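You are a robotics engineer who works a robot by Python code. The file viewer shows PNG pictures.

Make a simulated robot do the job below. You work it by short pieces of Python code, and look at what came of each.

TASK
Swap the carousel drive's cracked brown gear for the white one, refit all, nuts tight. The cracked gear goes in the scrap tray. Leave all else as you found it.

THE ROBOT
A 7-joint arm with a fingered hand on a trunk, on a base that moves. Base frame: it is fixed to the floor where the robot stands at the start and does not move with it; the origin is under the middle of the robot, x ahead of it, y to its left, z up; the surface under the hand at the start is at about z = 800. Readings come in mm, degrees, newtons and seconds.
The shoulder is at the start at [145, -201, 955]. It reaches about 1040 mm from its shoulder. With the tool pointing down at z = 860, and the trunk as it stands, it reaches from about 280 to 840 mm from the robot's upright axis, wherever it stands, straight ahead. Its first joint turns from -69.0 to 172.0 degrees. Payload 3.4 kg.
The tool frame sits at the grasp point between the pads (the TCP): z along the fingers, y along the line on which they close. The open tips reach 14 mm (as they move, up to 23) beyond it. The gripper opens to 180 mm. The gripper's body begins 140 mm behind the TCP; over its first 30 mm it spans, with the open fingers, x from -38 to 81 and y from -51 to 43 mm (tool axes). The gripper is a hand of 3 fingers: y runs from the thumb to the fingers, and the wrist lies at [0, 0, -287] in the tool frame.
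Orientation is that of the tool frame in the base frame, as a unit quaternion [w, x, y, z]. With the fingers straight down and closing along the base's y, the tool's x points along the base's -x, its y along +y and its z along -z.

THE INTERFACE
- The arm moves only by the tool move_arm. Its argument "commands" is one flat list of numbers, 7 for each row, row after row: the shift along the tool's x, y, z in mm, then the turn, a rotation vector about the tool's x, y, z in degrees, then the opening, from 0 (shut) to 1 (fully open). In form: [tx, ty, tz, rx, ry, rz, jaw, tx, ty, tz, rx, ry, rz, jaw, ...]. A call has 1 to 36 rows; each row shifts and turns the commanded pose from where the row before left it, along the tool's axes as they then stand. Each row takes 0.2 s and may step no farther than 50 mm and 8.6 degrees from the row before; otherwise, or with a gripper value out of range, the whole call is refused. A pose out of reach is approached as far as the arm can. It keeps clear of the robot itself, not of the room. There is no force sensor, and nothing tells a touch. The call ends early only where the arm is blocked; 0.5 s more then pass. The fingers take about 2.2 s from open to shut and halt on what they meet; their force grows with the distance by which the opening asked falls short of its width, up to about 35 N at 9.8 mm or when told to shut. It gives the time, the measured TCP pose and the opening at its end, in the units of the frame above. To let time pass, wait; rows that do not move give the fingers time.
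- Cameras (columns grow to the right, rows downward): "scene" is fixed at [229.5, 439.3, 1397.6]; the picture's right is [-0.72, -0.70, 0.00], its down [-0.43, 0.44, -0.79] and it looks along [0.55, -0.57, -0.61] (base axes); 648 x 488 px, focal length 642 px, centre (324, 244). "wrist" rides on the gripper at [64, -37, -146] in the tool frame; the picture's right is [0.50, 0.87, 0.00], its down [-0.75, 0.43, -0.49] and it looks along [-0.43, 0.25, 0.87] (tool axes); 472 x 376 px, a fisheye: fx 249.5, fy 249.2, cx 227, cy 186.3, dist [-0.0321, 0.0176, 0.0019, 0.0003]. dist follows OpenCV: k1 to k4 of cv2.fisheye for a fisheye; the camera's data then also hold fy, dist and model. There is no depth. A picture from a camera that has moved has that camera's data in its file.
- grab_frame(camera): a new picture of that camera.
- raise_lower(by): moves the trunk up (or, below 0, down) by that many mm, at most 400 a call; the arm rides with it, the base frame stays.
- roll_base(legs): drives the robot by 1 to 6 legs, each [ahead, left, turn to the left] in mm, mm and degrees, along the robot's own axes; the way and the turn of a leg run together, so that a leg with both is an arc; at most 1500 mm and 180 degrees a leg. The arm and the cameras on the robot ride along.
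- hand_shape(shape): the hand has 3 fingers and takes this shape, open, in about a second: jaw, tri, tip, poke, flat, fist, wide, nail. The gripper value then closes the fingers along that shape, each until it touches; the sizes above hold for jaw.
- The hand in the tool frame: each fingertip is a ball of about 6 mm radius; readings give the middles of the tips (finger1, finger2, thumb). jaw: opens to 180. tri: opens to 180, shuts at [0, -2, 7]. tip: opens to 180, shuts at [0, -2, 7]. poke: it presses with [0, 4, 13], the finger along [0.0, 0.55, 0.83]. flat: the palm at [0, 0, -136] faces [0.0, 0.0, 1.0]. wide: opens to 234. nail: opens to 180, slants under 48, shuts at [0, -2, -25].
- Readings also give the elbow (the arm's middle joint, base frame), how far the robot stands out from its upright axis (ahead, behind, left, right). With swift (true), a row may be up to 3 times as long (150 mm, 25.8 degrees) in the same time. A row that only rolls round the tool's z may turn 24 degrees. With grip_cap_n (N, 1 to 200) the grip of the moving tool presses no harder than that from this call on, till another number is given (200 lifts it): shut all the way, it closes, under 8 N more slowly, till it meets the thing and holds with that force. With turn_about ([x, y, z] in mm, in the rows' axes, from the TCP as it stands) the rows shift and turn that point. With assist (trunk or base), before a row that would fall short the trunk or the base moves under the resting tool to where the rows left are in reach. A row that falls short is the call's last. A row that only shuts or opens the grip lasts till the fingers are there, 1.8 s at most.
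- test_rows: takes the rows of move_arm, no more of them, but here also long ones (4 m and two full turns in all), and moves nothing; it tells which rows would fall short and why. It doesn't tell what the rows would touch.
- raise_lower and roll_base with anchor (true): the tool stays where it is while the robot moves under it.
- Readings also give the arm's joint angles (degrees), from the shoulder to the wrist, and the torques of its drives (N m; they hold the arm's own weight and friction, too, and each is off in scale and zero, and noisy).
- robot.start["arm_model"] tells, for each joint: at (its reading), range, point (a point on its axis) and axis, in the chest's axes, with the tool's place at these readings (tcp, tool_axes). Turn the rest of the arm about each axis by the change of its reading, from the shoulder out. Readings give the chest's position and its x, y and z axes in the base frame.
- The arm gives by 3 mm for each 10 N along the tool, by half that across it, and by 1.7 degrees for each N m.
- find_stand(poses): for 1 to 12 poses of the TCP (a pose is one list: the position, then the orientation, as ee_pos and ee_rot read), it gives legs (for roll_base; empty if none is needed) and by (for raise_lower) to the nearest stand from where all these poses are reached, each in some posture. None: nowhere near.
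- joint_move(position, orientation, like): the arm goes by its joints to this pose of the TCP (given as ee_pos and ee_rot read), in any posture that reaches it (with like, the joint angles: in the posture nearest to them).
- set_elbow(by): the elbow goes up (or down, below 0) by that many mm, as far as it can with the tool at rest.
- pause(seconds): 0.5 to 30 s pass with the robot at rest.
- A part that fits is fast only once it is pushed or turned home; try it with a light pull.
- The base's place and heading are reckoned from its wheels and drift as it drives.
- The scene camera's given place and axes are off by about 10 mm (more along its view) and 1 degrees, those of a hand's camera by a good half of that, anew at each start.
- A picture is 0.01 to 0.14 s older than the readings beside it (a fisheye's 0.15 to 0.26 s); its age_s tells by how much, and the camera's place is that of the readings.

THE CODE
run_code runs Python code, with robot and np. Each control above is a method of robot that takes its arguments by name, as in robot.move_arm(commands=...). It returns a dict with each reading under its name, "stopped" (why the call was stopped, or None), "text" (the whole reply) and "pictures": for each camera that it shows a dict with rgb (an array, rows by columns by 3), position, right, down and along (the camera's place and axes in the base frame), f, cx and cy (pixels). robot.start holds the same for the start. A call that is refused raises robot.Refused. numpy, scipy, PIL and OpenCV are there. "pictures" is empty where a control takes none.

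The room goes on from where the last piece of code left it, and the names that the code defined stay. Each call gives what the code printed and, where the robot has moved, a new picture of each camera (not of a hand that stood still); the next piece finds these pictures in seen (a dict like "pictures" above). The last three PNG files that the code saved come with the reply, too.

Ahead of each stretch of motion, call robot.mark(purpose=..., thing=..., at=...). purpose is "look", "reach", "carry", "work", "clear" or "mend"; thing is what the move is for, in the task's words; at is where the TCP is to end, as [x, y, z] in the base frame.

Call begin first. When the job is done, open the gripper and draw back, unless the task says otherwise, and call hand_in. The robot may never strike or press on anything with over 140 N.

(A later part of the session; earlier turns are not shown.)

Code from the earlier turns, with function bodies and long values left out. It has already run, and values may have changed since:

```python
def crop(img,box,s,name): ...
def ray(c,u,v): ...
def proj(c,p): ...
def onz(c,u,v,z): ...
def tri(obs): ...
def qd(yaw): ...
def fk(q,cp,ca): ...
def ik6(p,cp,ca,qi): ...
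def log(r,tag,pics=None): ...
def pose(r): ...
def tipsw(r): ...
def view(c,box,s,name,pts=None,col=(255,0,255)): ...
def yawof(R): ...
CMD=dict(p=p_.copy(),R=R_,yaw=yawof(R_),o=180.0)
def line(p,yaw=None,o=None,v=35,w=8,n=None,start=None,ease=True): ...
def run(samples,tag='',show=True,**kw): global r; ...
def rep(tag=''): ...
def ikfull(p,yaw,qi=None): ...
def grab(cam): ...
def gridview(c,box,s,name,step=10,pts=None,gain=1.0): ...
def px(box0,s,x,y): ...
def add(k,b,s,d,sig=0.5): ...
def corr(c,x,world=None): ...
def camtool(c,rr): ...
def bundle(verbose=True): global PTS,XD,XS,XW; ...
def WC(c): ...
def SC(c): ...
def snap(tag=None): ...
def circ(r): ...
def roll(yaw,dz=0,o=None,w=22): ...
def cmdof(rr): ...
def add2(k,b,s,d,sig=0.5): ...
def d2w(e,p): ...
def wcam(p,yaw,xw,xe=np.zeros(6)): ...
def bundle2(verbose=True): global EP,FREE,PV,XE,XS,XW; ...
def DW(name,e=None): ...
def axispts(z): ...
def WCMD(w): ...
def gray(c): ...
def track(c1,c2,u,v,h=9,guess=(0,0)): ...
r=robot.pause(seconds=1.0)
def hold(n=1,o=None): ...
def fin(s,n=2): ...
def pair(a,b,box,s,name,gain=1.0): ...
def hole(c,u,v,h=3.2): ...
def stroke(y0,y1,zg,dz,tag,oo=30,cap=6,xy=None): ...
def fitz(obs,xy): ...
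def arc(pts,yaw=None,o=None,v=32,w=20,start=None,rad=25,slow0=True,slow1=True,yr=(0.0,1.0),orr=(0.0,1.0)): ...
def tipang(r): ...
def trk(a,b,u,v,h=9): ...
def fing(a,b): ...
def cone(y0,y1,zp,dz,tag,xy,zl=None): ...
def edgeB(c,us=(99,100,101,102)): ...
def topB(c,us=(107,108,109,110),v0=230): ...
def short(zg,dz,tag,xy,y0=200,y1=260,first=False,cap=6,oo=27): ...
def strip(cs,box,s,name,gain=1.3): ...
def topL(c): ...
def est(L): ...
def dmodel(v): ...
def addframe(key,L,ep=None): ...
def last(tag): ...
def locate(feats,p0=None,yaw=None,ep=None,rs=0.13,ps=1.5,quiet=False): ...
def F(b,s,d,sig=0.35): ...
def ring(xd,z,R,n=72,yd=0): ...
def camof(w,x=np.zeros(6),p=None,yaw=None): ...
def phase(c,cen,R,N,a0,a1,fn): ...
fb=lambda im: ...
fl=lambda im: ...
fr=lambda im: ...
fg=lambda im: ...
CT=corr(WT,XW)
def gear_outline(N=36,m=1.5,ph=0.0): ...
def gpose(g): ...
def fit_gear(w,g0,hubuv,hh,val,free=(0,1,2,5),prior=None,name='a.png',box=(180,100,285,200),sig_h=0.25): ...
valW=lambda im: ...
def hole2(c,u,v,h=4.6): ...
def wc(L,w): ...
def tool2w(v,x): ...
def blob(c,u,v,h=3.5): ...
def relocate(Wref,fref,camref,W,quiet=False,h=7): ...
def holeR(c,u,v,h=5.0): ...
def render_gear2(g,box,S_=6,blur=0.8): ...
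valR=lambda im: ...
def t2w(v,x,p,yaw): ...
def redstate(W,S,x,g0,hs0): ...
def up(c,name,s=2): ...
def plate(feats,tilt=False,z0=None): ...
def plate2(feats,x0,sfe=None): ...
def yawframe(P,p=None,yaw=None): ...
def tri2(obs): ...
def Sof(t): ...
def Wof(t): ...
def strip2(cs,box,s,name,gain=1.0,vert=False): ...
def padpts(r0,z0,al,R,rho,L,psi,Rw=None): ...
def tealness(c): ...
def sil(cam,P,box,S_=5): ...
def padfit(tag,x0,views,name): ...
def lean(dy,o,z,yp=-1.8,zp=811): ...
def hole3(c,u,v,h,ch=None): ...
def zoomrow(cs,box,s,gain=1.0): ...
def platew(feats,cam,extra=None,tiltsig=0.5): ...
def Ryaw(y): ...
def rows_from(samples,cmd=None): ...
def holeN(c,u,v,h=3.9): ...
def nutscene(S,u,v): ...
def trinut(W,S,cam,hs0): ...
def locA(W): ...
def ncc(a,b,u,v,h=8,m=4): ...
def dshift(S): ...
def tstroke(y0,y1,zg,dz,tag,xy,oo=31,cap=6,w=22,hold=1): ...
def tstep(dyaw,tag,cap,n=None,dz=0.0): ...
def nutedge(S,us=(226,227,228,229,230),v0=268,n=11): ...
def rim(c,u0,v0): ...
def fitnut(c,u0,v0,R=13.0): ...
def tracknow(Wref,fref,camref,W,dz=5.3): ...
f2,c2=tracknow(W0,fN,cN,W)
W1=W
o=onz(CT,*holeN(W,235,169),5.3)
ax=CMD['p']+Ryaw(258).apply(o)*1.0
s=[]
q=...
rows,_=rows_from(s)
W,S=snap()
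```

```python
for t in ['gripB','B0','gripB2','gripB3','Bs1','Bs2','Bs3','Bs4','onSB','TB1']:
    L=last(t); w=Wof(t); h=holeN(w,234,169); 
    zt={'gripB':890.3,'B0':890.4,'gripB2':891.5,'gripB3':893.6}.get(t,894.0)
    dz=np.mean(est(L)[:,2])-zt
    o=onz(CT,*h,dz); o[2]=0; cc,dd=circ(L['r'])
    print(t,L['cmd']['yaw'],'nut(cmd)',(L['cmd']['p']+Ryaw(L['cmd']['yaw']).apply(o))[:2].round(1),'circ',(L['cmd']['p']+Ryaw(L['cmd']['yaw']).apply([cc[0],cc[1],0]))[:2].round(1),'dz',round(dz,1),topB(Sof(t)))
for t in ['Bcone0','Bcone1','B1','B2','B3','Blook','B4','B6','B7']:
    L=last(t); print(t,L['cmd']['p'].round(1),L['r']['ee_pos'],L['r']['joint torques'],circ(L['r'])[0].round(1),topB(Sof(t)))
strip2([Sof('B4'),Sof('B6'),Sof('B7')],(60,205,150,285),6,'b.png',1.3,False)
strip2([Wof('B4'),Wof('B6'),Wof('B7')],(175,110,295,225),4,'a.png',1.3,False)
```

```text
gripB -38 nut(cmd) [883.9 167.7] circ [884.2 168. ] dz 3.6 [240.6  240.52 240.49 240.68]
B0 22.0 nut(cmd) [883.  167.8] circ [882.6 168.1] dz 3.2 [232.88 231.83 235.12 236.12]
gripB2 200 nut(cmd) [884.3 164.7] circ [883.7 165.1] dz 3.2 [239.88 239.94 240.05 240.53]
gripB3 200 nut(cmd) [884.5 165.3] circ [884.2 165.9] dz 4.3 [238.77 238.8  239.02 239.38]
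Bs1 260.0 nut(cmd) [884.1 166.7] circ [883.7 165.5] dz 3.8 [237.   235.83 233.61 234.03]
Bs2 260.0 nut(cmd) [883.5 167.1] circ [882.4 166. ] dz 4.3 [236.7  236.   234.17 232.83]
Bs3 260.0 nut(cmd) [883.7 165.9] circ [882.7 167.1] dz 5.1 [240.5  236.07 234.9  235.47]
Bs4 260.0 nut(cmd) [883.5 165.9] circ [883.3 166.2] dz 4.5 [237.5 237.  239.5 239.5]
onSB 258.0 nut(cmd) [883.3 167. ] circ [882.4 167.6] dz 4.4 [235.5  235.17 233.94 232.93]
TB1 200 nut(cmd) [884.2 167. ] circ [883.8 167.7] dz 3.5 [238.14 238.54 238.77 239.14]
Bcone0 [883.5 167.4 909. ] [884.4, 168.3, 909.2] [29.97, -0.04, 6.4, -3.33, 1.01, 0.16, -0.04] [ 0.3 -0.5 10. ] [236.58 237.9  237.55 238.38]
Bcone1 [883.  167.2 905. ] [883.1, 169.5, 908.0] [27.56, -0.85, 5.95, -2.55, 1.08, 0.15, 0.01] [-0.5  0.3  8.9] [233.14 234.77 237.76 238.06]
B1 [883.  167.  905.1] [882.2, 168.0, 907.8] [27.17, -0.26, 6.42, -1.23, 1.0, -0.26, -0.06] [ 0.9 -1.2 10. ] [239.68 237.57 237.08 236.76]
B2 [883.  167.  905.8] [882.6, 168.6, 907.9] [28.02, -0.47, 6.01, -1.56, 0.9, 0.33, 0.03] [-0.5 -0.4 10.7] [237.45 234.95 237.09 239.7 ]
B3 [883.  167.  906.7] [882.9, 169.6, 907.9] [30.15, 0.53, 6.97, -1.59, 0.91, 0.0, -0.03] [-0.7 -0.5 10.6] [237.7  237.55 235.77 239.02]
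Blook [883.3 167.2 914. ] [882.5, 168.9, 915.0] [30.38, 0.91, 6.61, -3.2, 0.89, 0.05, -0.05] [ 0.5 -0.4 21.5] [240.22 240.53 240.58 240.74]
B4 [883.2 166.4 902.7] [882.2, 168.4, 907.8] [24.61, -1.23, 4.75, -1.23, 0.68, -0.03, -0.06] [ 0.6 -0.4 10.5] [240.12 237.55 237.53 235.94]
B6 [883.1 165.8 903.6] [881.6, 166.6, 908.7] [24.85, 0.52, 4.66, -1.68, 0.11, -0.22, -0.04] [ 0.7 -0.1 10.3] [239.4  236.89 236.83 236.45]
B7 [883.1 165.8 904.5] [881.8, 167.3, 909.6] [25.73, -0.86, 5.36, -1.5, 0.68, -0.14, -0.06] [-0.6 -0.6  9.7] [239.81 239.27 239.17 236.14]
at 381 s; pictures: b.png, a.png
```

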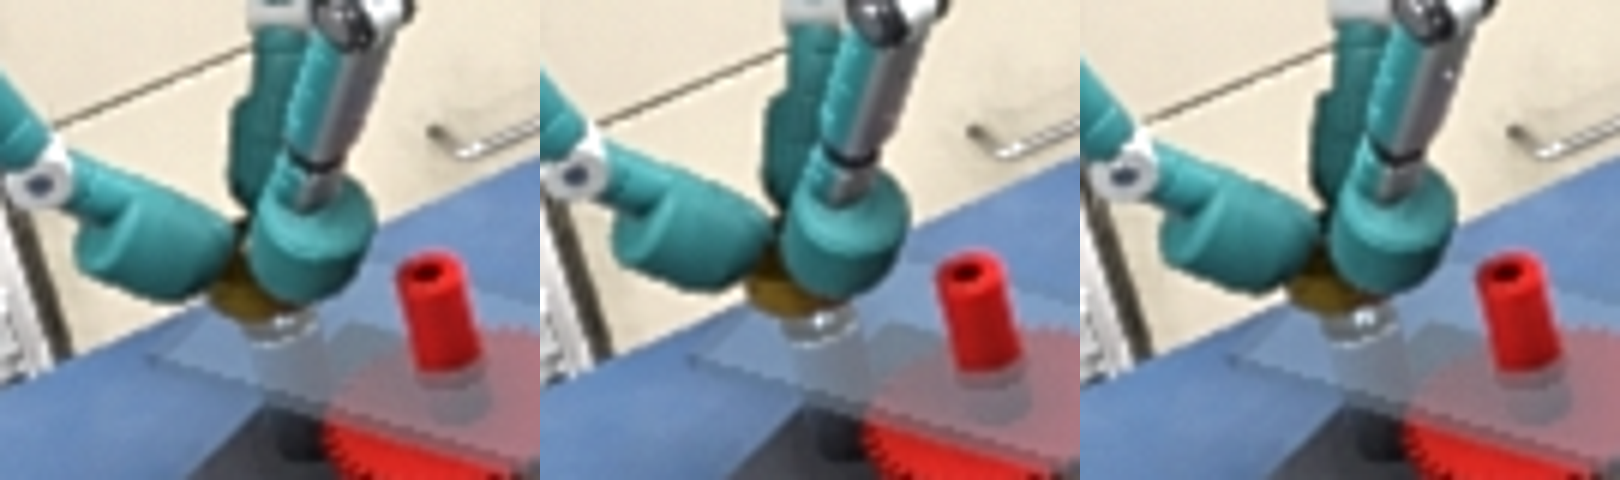

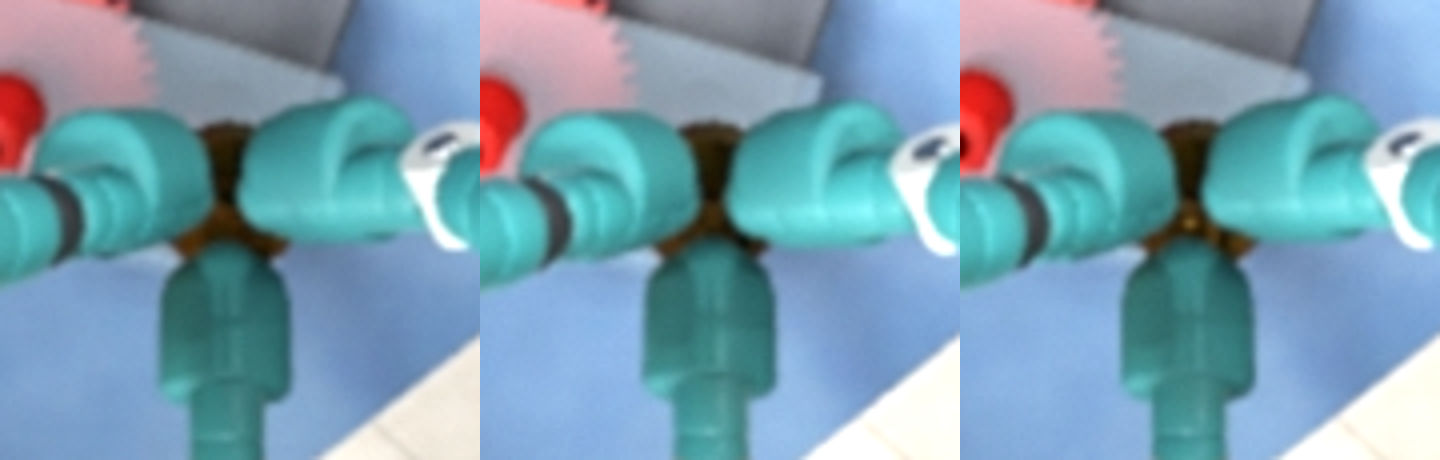

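```python
XY=np.array([883.5,166.4])
robot.mark(purpose='work',thing='far nut',at=[883.5,166.4,904.7])
p=CMD['p'].copy()
s=[(p,200,28),(np.r_[(p[:2]+XY)/2,906],208,28),(np.r_[XY,914.5],216,28),(np.r_[XY,914.5],237,7),(np.r_[XY,914.5],259,7),(np.r_[XY,914.5],280,7)]
s+=line([*XY,905.6],n=2,start=s[-1],ease=False)
s+=line([*XY,904.7],-46,7,n=15,start=s[-1],ease=False)
run(fin(s,1),'TB2',grip_cap_n=6)
W,S=snap(); print(circ(r),dshift(S),topB(S))
strip2([Sof('Bcone1'),S,Sof('TB1')],(60,205,150,285),6,'b.png',1.3,False)
strip2([Wof('Bcone1'),W],(175,110,295,225),5,'a.png',1.3,False)
```

```text
TB2 t=387.5 pos=[882.6 165.1 909.2] err=[-0.89 -1.3   4.49] yaw=-45.6/-46.0 tilt=[0.36, -0.03] open=8.0 j=[106.5, 12.7, -80.4, 39.0, -95.5, 100.6, 161.5]
   tq=[24.69, -0.79, 5.15, 0.87, 0.9, -0.07, 0.07] tips=[[5.5, 3.8, 6.0], [-4.9, 2.8, 5.7], [0.2, -6.9, 5.7]]
(array([ 0.66, -0.47,  6.45]), array([-0.8 ,  0.15,  0.  ])) [[0.0, 0.0], [-0.2, -0.2], [0.0, 0.2]] [237.32 236.91 235.13 235.09]
at 387 s; pictures: scene, wrist, b.png, a.png
```

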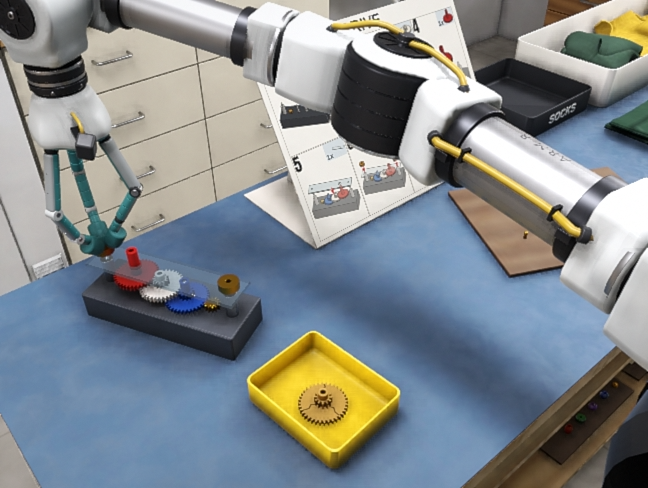

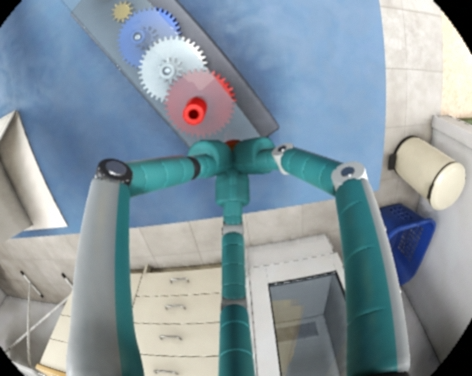

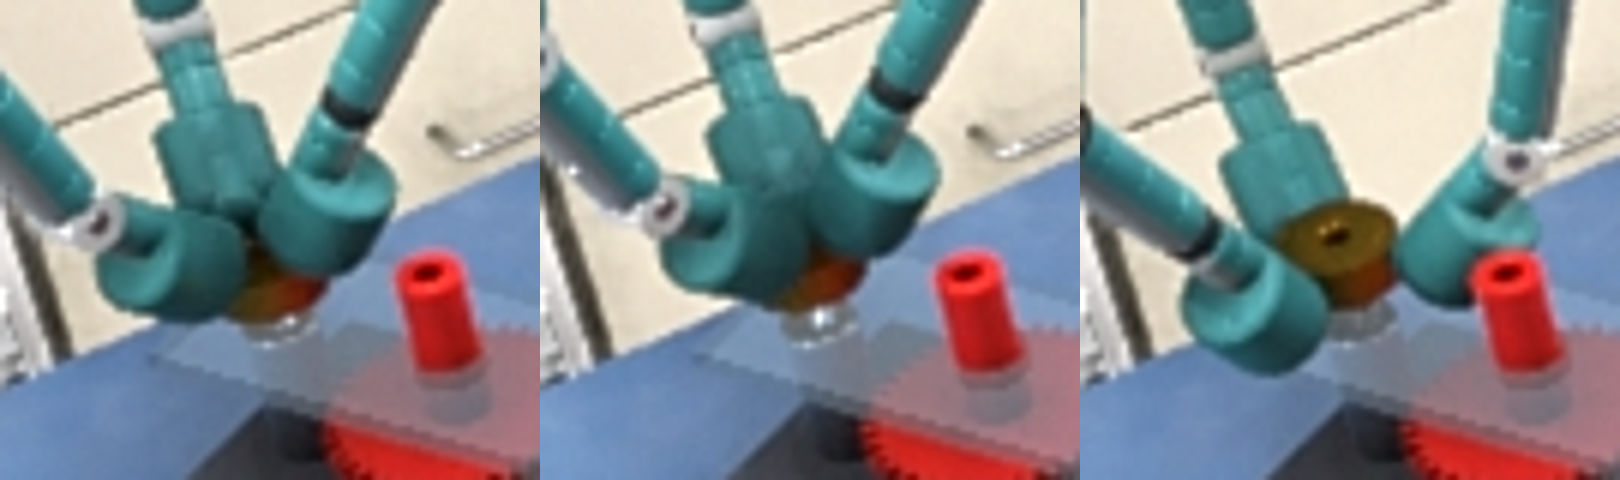

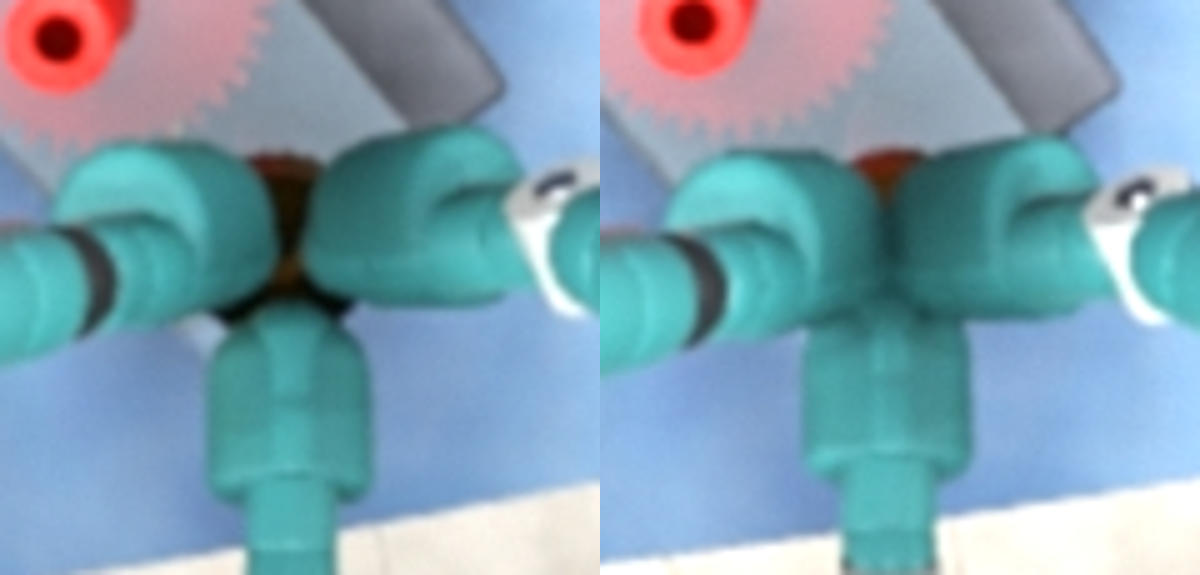

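```python
strip2([Sof('TB1'),S,Sof('gripB3'),Sof('B7')],(92,240,124,270),12,'b.png',1.6,False)
strip2([Sof('Bcone1'),Sof('Blook'),Sof('gripB2'),Sof('B6')],(92,240,124,270),12,'a.png',1.6,False)
print(r['text'])
for t in ['Bcone0','Bcone1','B4','B6','B7','B8']: print(t,last(t)['r']['fingertips'],last(t)['r']['opening'],[l for l in last(t)['r']['text'].split('\n') if 'cap' in l or 'grip' in l])
```

```text
t: 387.5
ee_pos: [882.6, 165.1, 909.2]
ee_rot: [0.003, 0.388, 0.922, 0.001]
opening: 8.0
shape: jaw
fingertips: [[5.5, 3.8, 6.0], [-4.9, 2.8, 5.7], [0.2, -6.9, 5.7]]
joint angles: [106.5, 12.7, -80.4, 39.0, -95.5, 100.6, 161.5]
joint torques: [24.69, -0.79, 5.15, 0.87, 0.9, -0.07, 0.07]
elbow: [576.5, -13.9, 1136.1]
joints allow a turn about the tool's z of: [10.0, -330.0]
trunk travel left (down, up): [-200.0, 343.0]
robot x, y, heading: [119.7, 244.7, -0.2]
stands out: [837.0, 273.0, 263.0, 334.0]
chest position: [181.6, 241.0, 1096.2]
chest axes: [[0.9812, -0.0044, -0.1932], [0.005, 1.0, 0.003], [0.1932, -0.0039, 0.9812]]
Bcone0 [[8.4, 5.4, 7.0], [-8.0, 5.0, 7.5], [-0.1, -10.5, 8.0]] 6.5 []
Bcone1 [[7.6, 4.0, 7.3], [-8.0, 5.0, 7.5], [0.1, -8.6, 6.9]] 7.4 []
B4 [[10.2, 3.7, 7.2], [-8.8, 4.3, 7.3], [-0.1, -10.8, 7.2]] 8.7 []
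B6 [[9.5, 5.2, 7.2], [-7.9, 5.6, 7.0], [-0.1, -10.3, 6.8]] 7.6 []
B7 [[8.0, 3.9, 8.0], [-8.7, 4.7, 7.3], [-0.1, -10.3, 6.8]] 7.3 []
B8 [[9.4, 5.5, 7.0], [-9.1, 4.6, 6.8], [-0.1, -10.3, 6.8]] 9.1 []
at 387 s; pictures: b.png, a.png
```

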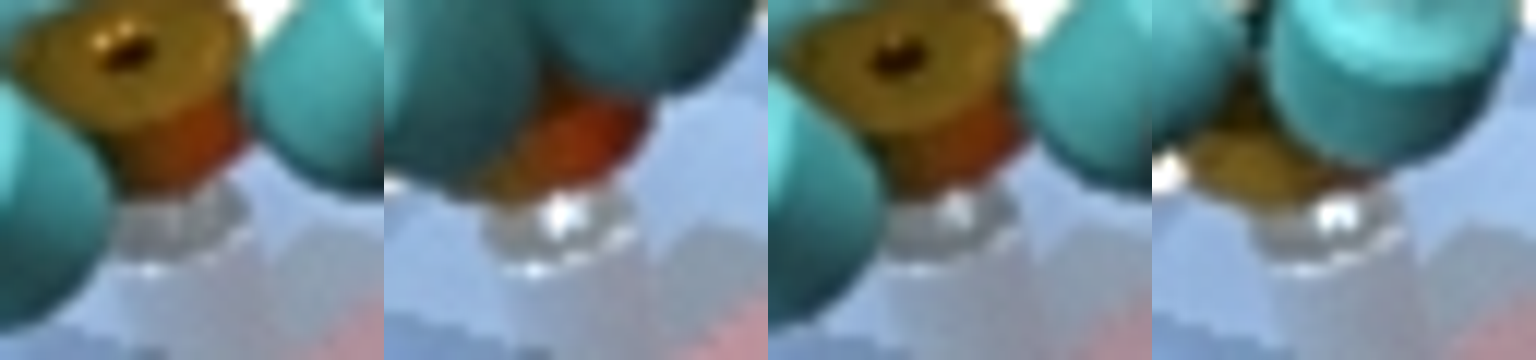

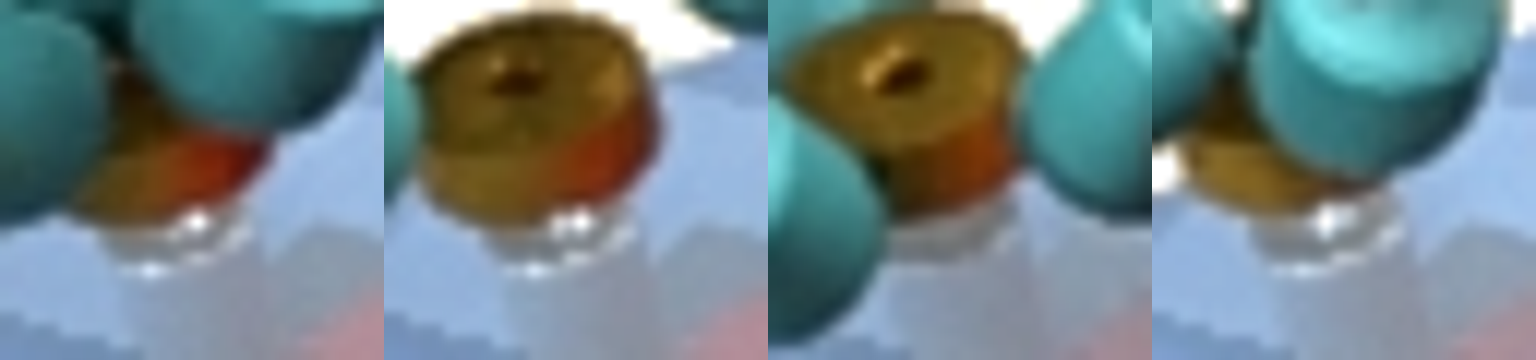

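```python
def botB(c,us=(101,102,103),v0=253,n=9):
    out=[]
    for u in us:
        a=np.asarray(c['rgb'],float)[v0:v0+n,u]; col=a[:,2]/(a[:,0]+a[:,1]+a[:,2]+10)
        b=a[:,2]
        lo=np.min(b[:4]); hi=np.median(b[-3:]); i=np.where(b<(lo+hi)/2)[0].max(); 
        out.append(v0+i+((lo+hi)/2-b[i])/(b[i+1]-b[i]) if i<n-1 else np.nan)
    return np.round(out,2)
for t in ['gripB','Bcone1','B1','B3','Blook','B4','gripB2','B6','B7','gripB3','TB1','TB2']:
    print(t,botB(Sof(t)),np.asarray(Sof(t)['rgb'])[253:262,102,2])
```

```text
gripB [254.47 255.7  257.29] [ 4  6 25 52 76 86 87 84 77]
Bcone1 [258.41 258.38 258.28] [17 14 12 12 18 32 68 79 93]
B1 [258.39 258.26 258.35] [18 11 14 18 23 37 68 79 95]
B3 [258.34 258.35 258.28] [29 16 17 18 21 36 69 79 97]
Blook [258.44 258.37 258.29] [17 17 14 16 20 34 64 76 92]
B4 [258.07 258.05 257.96] [16 13 15 19 25 45 75 80 98]
gripB2 [255.55 257.87 258.03] [ 4  7 12 17 23 42 74 75 84]
B6 [257.34 257.24 257.18] [17 15 17 23 41 72 82 82 98]
B7 [257.12 256.92 256.67] [16 17 21 27 52 78 84 80 96]
gripB3 [254.92 256.29 256.36] [13 15 21 34 65 75 73 72 89]
TB1 [255.35 256.22 256.12] [ 9 13 15 35 74 77 78 77 92]
TB2 [256.65 256.81 256.5 ] [ 21  17  19  28  57  82  86  86 102]
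at 387 s; pictures: none, as the robot has not moved
```

```python
robot.mark(purpose='work',thing='far nut',at=[883.5,166.4,903.8])
cone(280,-46,904.6,-0.9,'TB3',XY,zl=912.5)
W,S=snap(); print(circ(r),dshift(S),botB(S))
strip2([Sof('Bcone1'),Sof('TB2'),S],(60,205,150,285),6,'b.png',1.3,False)
```

```text
TB3 t=394.7 pos=[883.7 166.7 909.8] err=[0.2  0.3  6.09] yaw=-45.6/-46.0 tilt=[0.36, -0.03] open=7.0 j=[107.1, 12.5, -81.9, 38.4, -94.0, 100.2, 161.4]
   tq=[21.64, -0.63, 4.02, 0.57, 0.63, -0.03, 0.06] tips=[[8.8, 5.8, 6.5], [-7.8, 5.4, 7.0], [-0.8, -9.9, 6.1]]
(array([ 0.63,  0.01, 10.01]), array([-0.44,  0.46,  0.  ])) [[0.0, 0.0], [-0.2, -0.2], [0.0, 0.2]] [257.3  257.19 257.11]
at 395 s; pictures: scene, wrist, b.png
```

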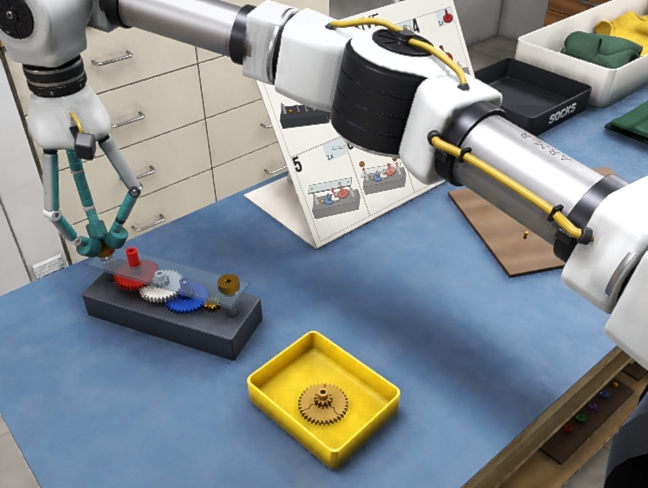

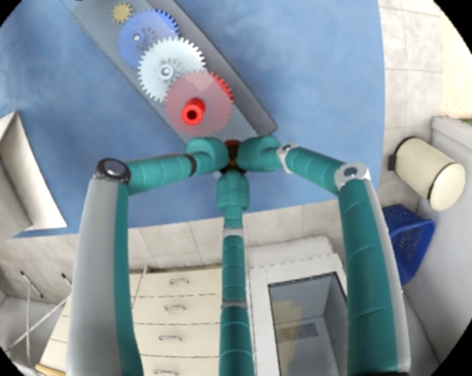

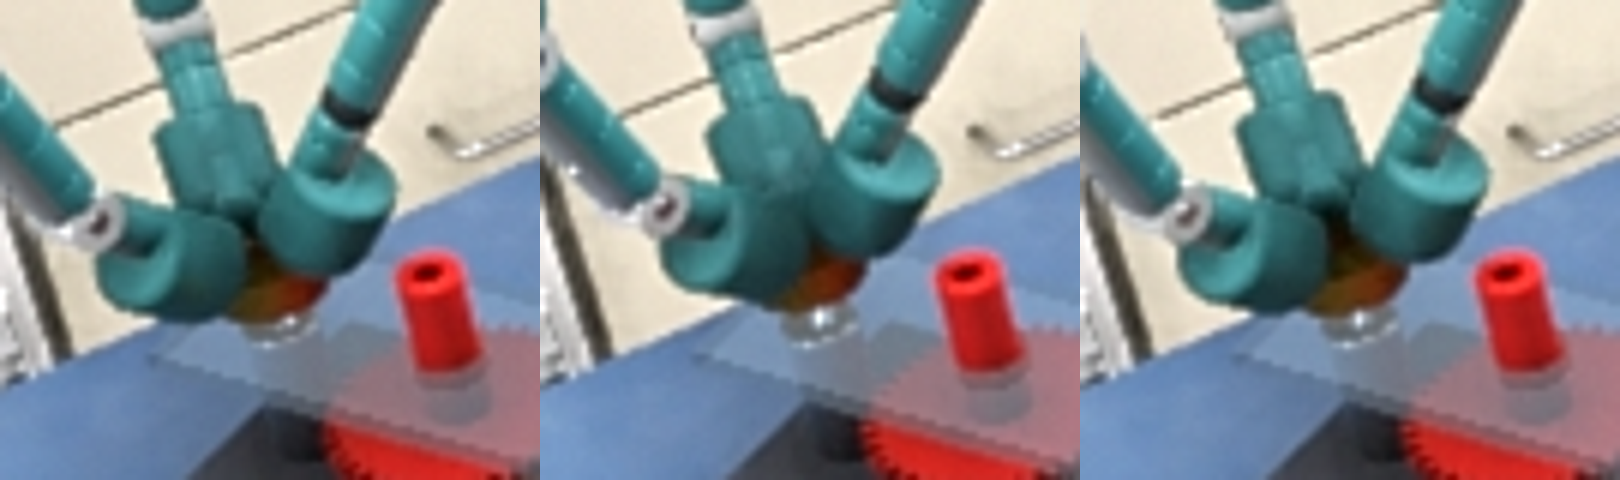

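```python
robot.mark(purpose='work',thing='far nut',at=[883.5,166.4,903.6])
cone(280,-46,904.5,-0.9,'TB4',XY,zl=912.3)
W,S=snap(); print(circ(r),dshift(S),botB(S))
strip2([Sof('Bcone1'),Sof('TB3'),S],(60,205,150,285),6,'b.png',1.3,False)
```

```text
TB4 t=402.1 pos=[882.8 167.9 908.6] err=[-0.7   1.5   4.99] yaw=-45.6/-46.0 tilt=[0.41, 0.08] open=6.3 j=[106.1, 12.4, -79.4, 38.7, -96.4, 100.8, 161.4]
   tq=[23.13, -0.36, 4.35, 0.82, 0.8, 0.5, 0.07] tips=[[8.5, 5.1, 6.7], [-9.1, 2.6, 7.4], [-0.1, -8.3, 6.9]]
(array([0.1 , 1.03, 9.33]), array([0.67, 0.79, 0.  ])) [[0.0, 0.0], [-0.2, -0.2], [0.0, 0.2]] [257.82 257.63 257.64]
at 402 s; pictures: scene, wrist, b.png
```

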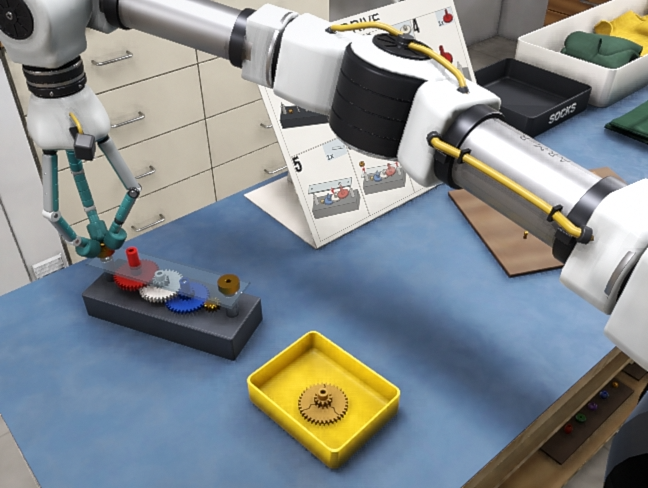

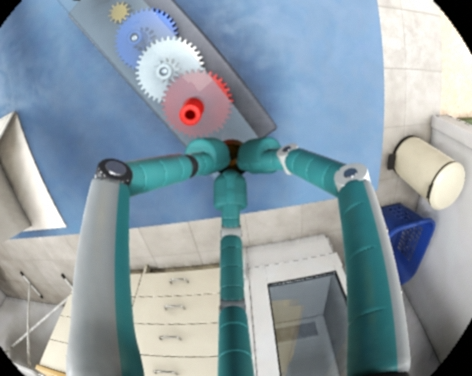

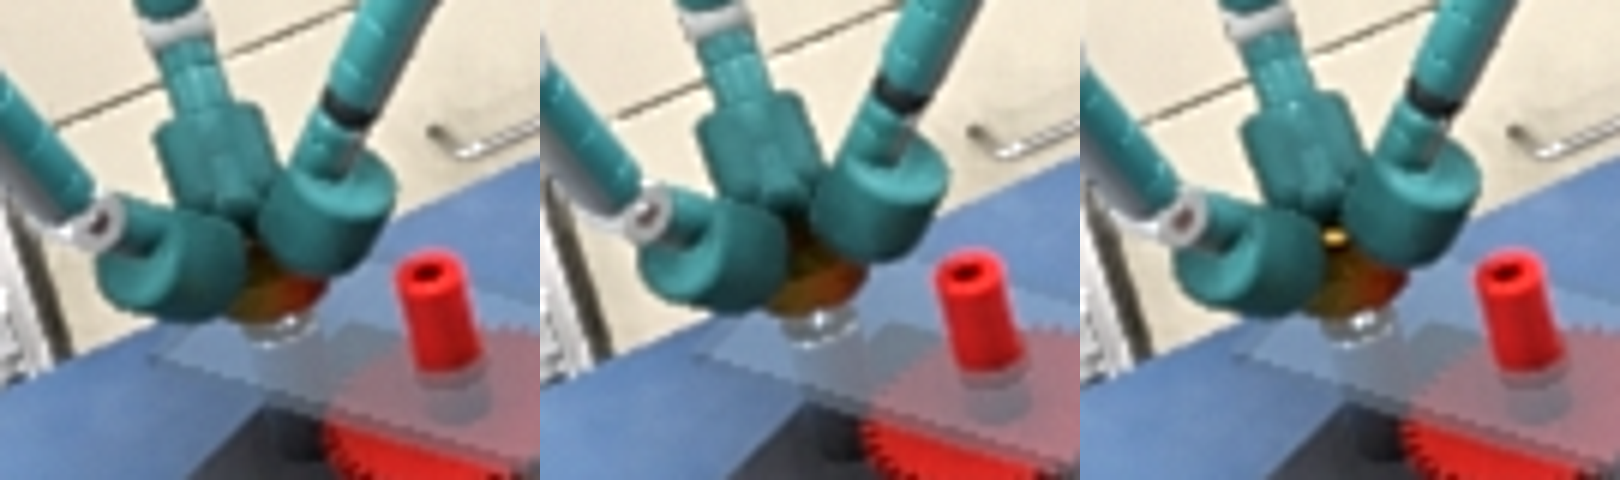

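```python
robot.mark(purpose='work',thing='far nut',at=[883.5,166.4,902.7])
cone(280,-46,903.6,-0.9,'TB5',XY,zl=911.4)
W,S=snap(); print(circ(r),dshift(S),botB(S))
strip2([Sof('Bcone1'),Sof('TB4'),S],(60,205,150,285),6,'b.png',1.3,False)
strip2([Wof('gripB'),Wof('B0')],(160,90,310,235),5,'a.png',1.3,False)
```

```text
TB5 t=409.3 pos=[882.8 167.8 907.6] err=[-0.7   1.4   4.89] yaw=-45.3/-46.0 tilt=[0.36, -0.03] open=8.0 j=[106.6, 12.7, -81.4, 39.0, -94.5, 100.1, 161.3]
   tq=[24.08, 1.13, 4.46, 0.29, 0.31, 0.43, 0.06] tips=[[8.6, 5.2, 7.6], [-8.1, 4.7, 7.1], [-0.6, -9.7, 7.0]]
(array([ 0.4 , -0.03,  9.72]), array([-0.3 ,  0.27,  0.  ])) [[0.0, 0.0], [0.0, 0.0], [0.0, 0.2]] [258.26 258.19 258.24]
at 409 s; pictures: scene, wrist, b.png, a.png
```

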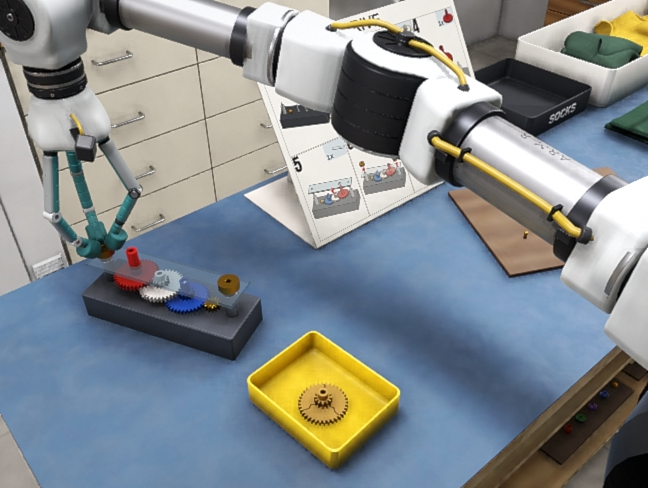

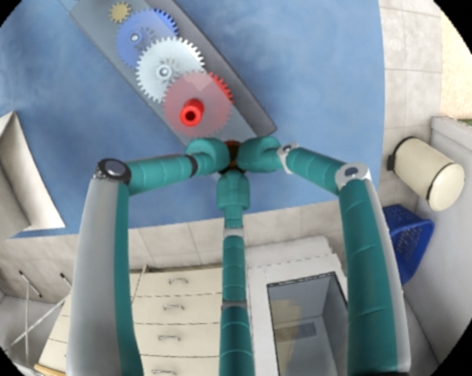

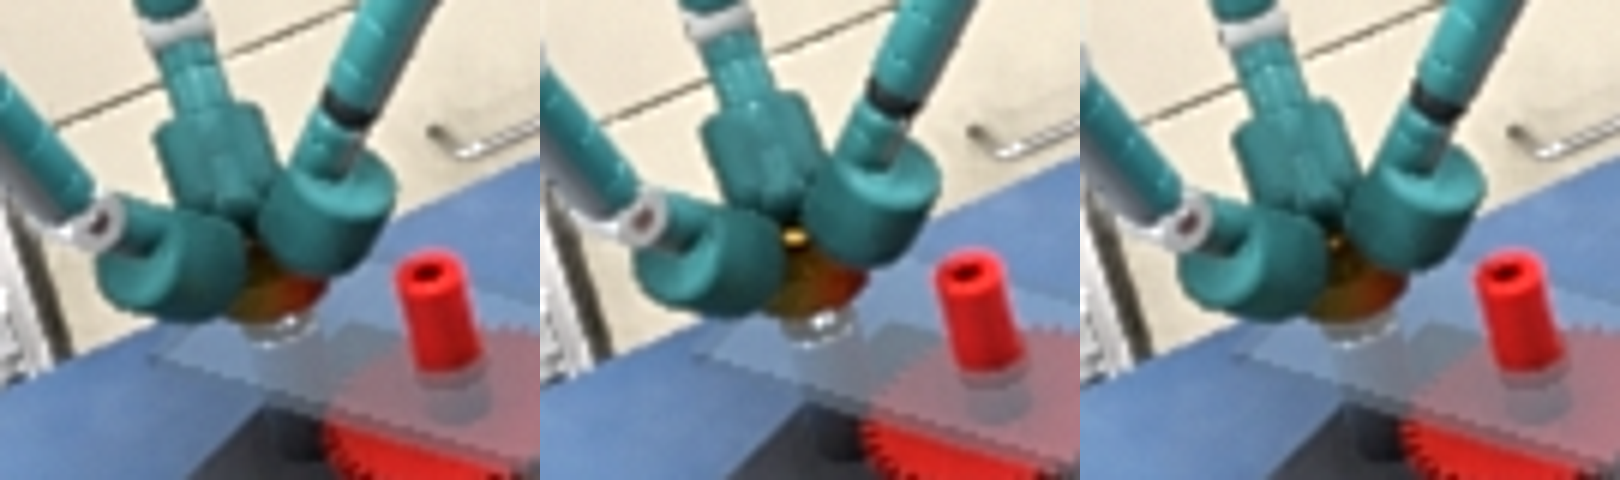

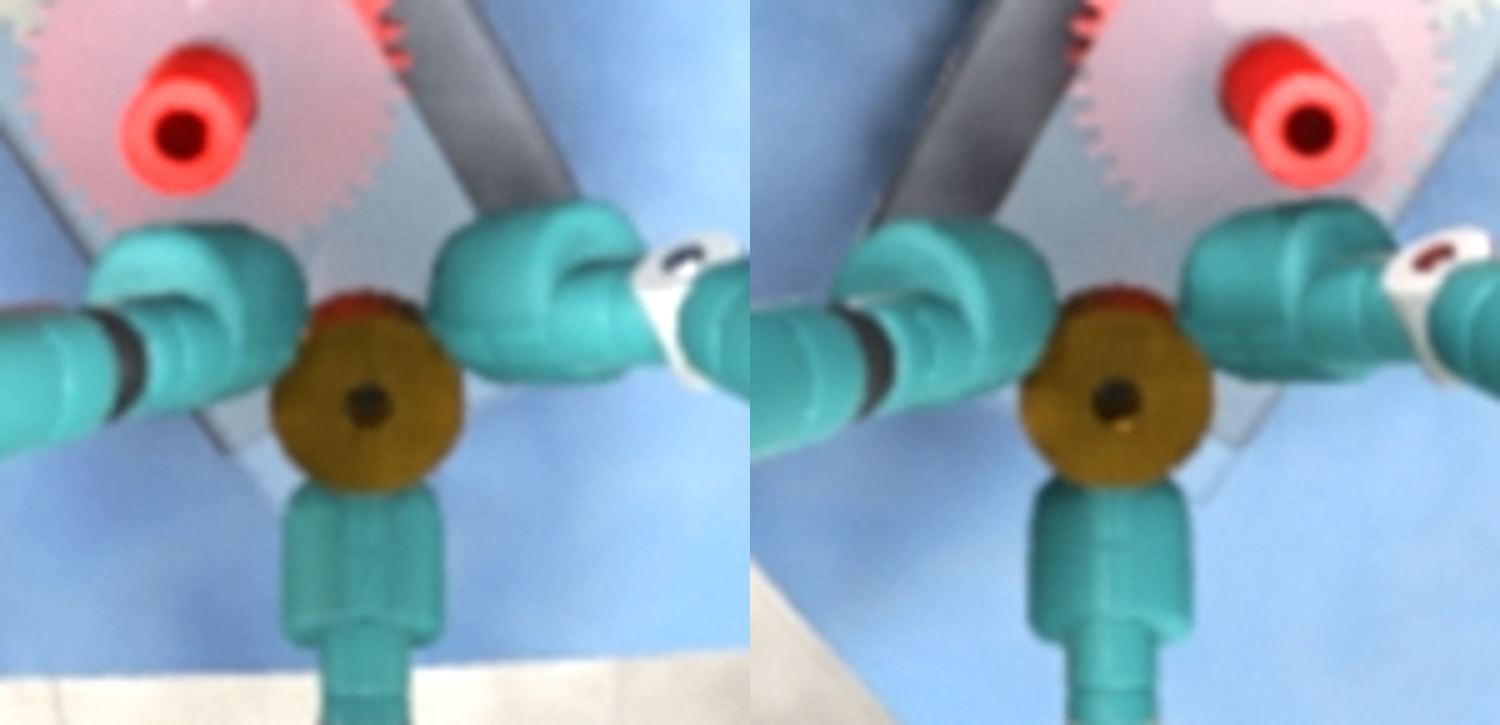

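```python
XY2=np.array([883.5,167.2])
robot.mark(purpose='reach',thing='far nut',at=[883.5,167.2,894.4])
s=[(np.r_[XY,910.5],-46,7),(np.r_[XY2,911],-24,12),(np.r_[XY2,911],-2,31),(np.r_[XY2,909],6,31),(np.r_[XY2,902],14,31),(np.r_[XY2,894.4],22,31)]
rows,_=rows_from(s); print(np.array(rows))
run(fin(s,2),'atB',grip_cap_n=8)
W,S=snap(); h=holeN(W,232,169); o=onz(CT,*h,np.mean(est(last('atB'))[:,2])-890.6); print(h,o,CMD['R'].apply([o[0],o[1],0]),est(last('atB')),dshift(S))
strip2([W,Wof('B0')],(160,90,310,235),5,'a.png',1.3,False)
```

```text
[[ -0.     0.    -7.8    0.     0.     0.     0.04]
 [  0.6    0.6   -0.5    0.     0.   -22.     0.07]
 [ -0.    -0.     0.     0.     0.   -22.     0.17]
 [  0.    -0.     2.     0.     0.    -8.     0.17]
 [  0.    -0.     7.     0.     0.    -8.     0.17]
 [  0.    -0.     7.6    0.     0.    -8.     0.17]]
atB t=411.1 pos=[882.7 167.6 894.9] err=[-0.82  0.35  0.49] yaw=22.0/22.0 tilt=[-0.13, 0.09] open=30.5 j=[105.9, 12.9, -82.2, 39.3, -93.9, 99.4, 94.2]
   tq=[30.24, 0.63, 6.89, 0.45, 0.9, -0.04, -0.02] tips=[[19.0, 11.5, 6.1], [-19.5, 10.9, 7.4], [0.1, -22.5, 7.0]]
[231.83 168.19] [ 0.37 -0.18  4.2 ] [-0.27 -0.31 -0.  ] [[882.7  167.6  894.9 ]
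 [881.82 166.45 894.7 ]] [[0.0, 0.0], [-0.2, -0.2], [-0.2, 0.3]]
at 411 s; pictures: scene, wrist, a.png
```

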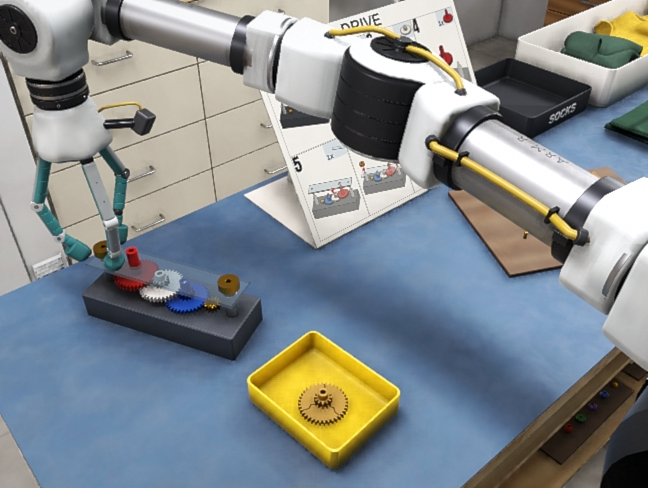

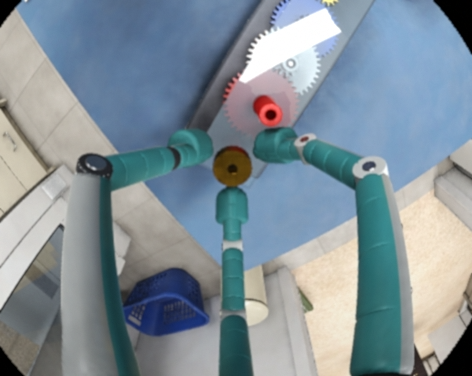

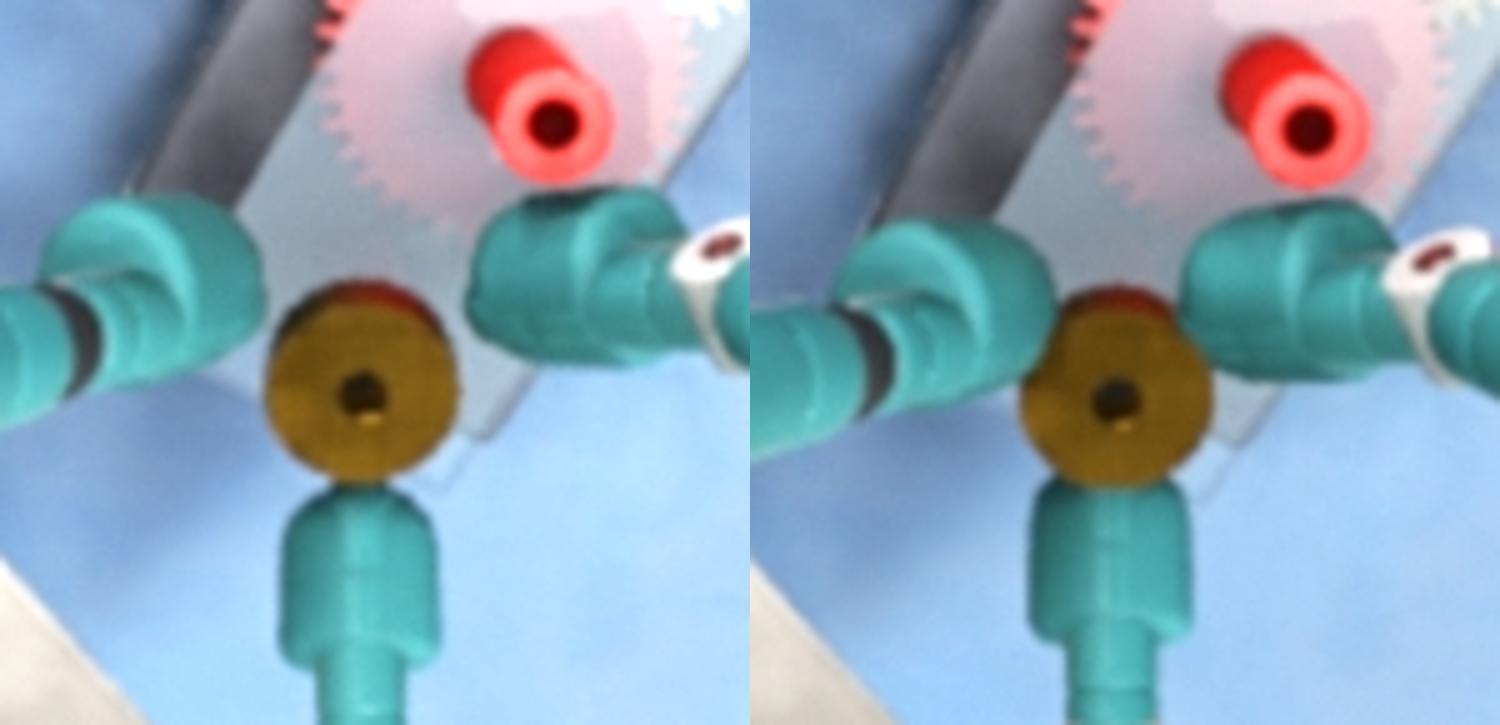

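```python
robot.mark(purpose='work',thing='far nut',at=[883.4,167.1,894.3])
XY2=np.array([883.4,167.1]); q=np.r_[XY2,894.3]
s=[(q,22,0)]; s+=line(q,-38,0,n=4,start=s[-1],ease=False)
run(fin(s,2),'TB6',grip_cap_n=8)
def lagrep():
    global W,S
    W,S=snap(); tp=np.array(r['fingertips']); az=(np.degrees(np.arctan2(tp[:,1],tp[:,0]))-[30,150,-90]+180)%360-180
    print('   hole',holeN(W,232,169),'lag',az.round(1),'circ',circ(r)[0],'drive',dshift(S),'top',topB(S),'bot',botB(S))
lagrep()
strip2([W,Wof('gripB')],(160,90,310,235),5,'a.png',1.3,False)
```

```text
TB6 t=413.4 pos=[882.1 167.5 893.5] err=[-1.27  0.42 -0.81] yaw=-37.8/-38.0 tilt=[-0.22, 0.07] open=22.1 j=[105.8, 13.0, -80.5, 39.9, -95.3, 100.1, 154.2]
   tq=[32.19, 0.74, 8.06, 0.28, 1.05, -0.24, 0.06] tips=[[15.0, 7.0, 6.9], [-14.3, 9.4, 6.3], [-0.3, -16.6, 6.4]]
   hole [233.03 169.81] lag [-5.  -3.3 -1. ] circ [-0.31  0.16 16.76] drive [[0.0, 0.0], [0.0, 0.0], [1.7, 4.0]] top [240.17 240.24 240.54 240.74] bot [254.6  255.87 257.68]
at 413 s; pictures: scene, wrist, a.png
```

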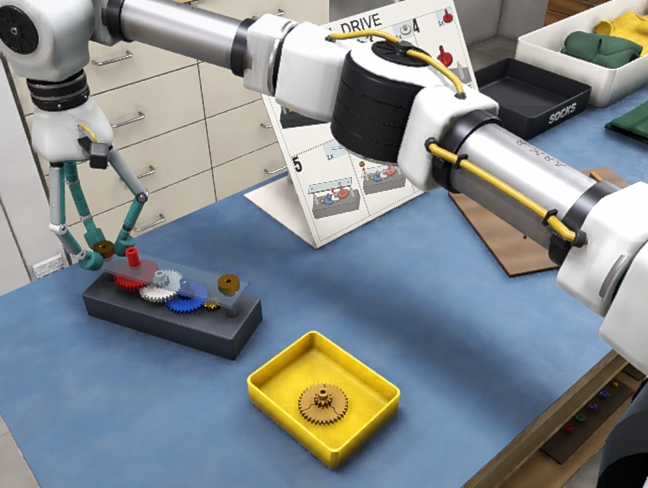

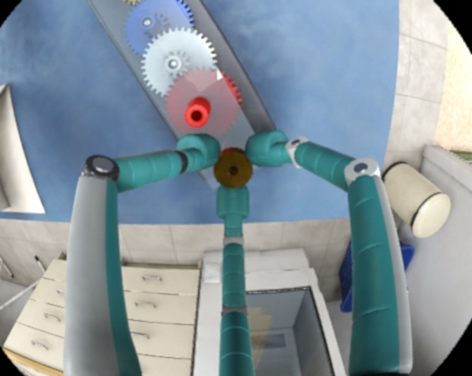

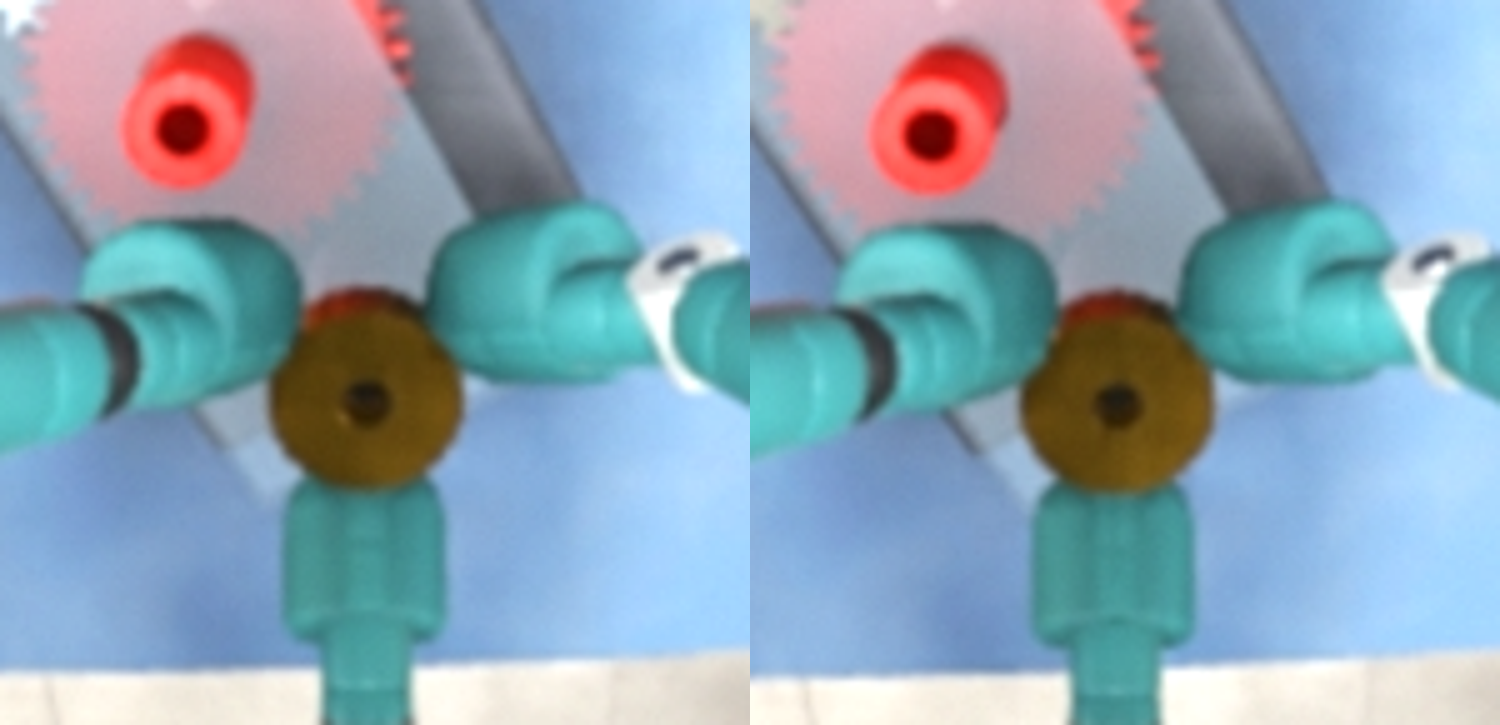

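```python
robot.mark(purpose='work',thing='far nut',at=[883.4,167.1,894.3])
W,S=tstroke(22,-18,894.3,0,'TB7',XY2,oo=30,cap=9,w=14,hold=2)
print(topB(S),botB(S))
```

```text
TB7 t=416.8 pos=[882.1 167.5 893.5] err=[-1.27  0.42 -0.81] yaw=-17.8/-18.0 tilt=[0.11, -0.02] open=22.4 j=[105.9, 13.1, -81.0, 40.0, -95.0, 99.9, 134.4]
   tq=[29.84, 0.67, 7.04, 0.34, 1.18, 0.57, 0.06] tips=[[14.4, 7.9, 7.1], [-14.3, 9.4, 6.3], [0.5, -16.9, 7.4]]
   hole [232.48 169.37] lag [-1.3 -3.3  1.7] circ [-0.41 -0.1  16.83] drive [[0.0, 0.0], [-0.2, -0.2], [1.3, 4.0]]
[240.18 240.5  240.56 240.77] [260.07 253.33 253.51]
at 417 s; pictures: scene, wrist
```

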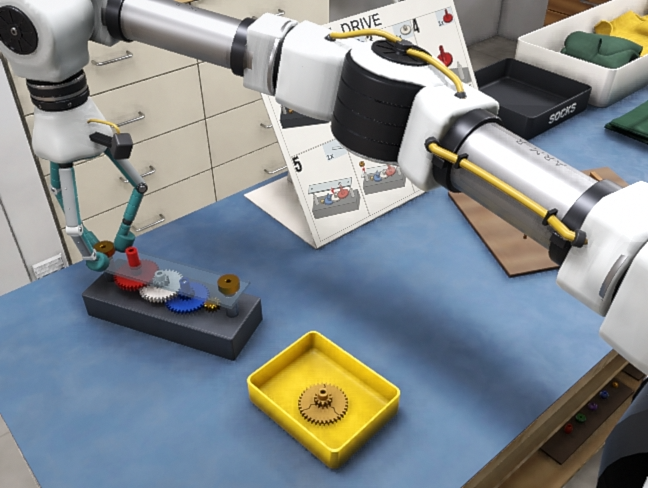

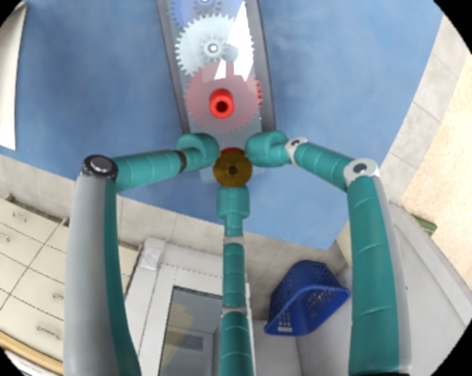

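```python
W,S=tstep(-20,'TB8',9)
print(topB(S),botB(S))
```

```text
TB8 t=417.7 pos=[882.2 167.7 893.5] err=[-1.17  0.62 -0.81] yaw=-38.0/-38.0 tilt=[-0.22, 0.07] open=22.2 j=[105.9, 13.1, -80.8, 39.9, -95.1, 100.0, 154.4]
   tq=[31.08, 0.56, 7.21, 0.79, 1.23, 0.51, 0.07] tips=[[14.4, 7.9, 7.1], [-15.7, 9.2, 7.2], [0.5, -16.9, 7.4]]
   hole [232.46 169.3 ] lag [-1.3 -0.4  1.7] circ [-1.01  0.24 17.21] drive [[0.0, 0.0], [-0.2, -0.2], [1.7, 4.0]]
[240.27 240.43 240.58 240.84] [255.   256.45 258.  ]
at 418 s; pictures: scene, wrist
```

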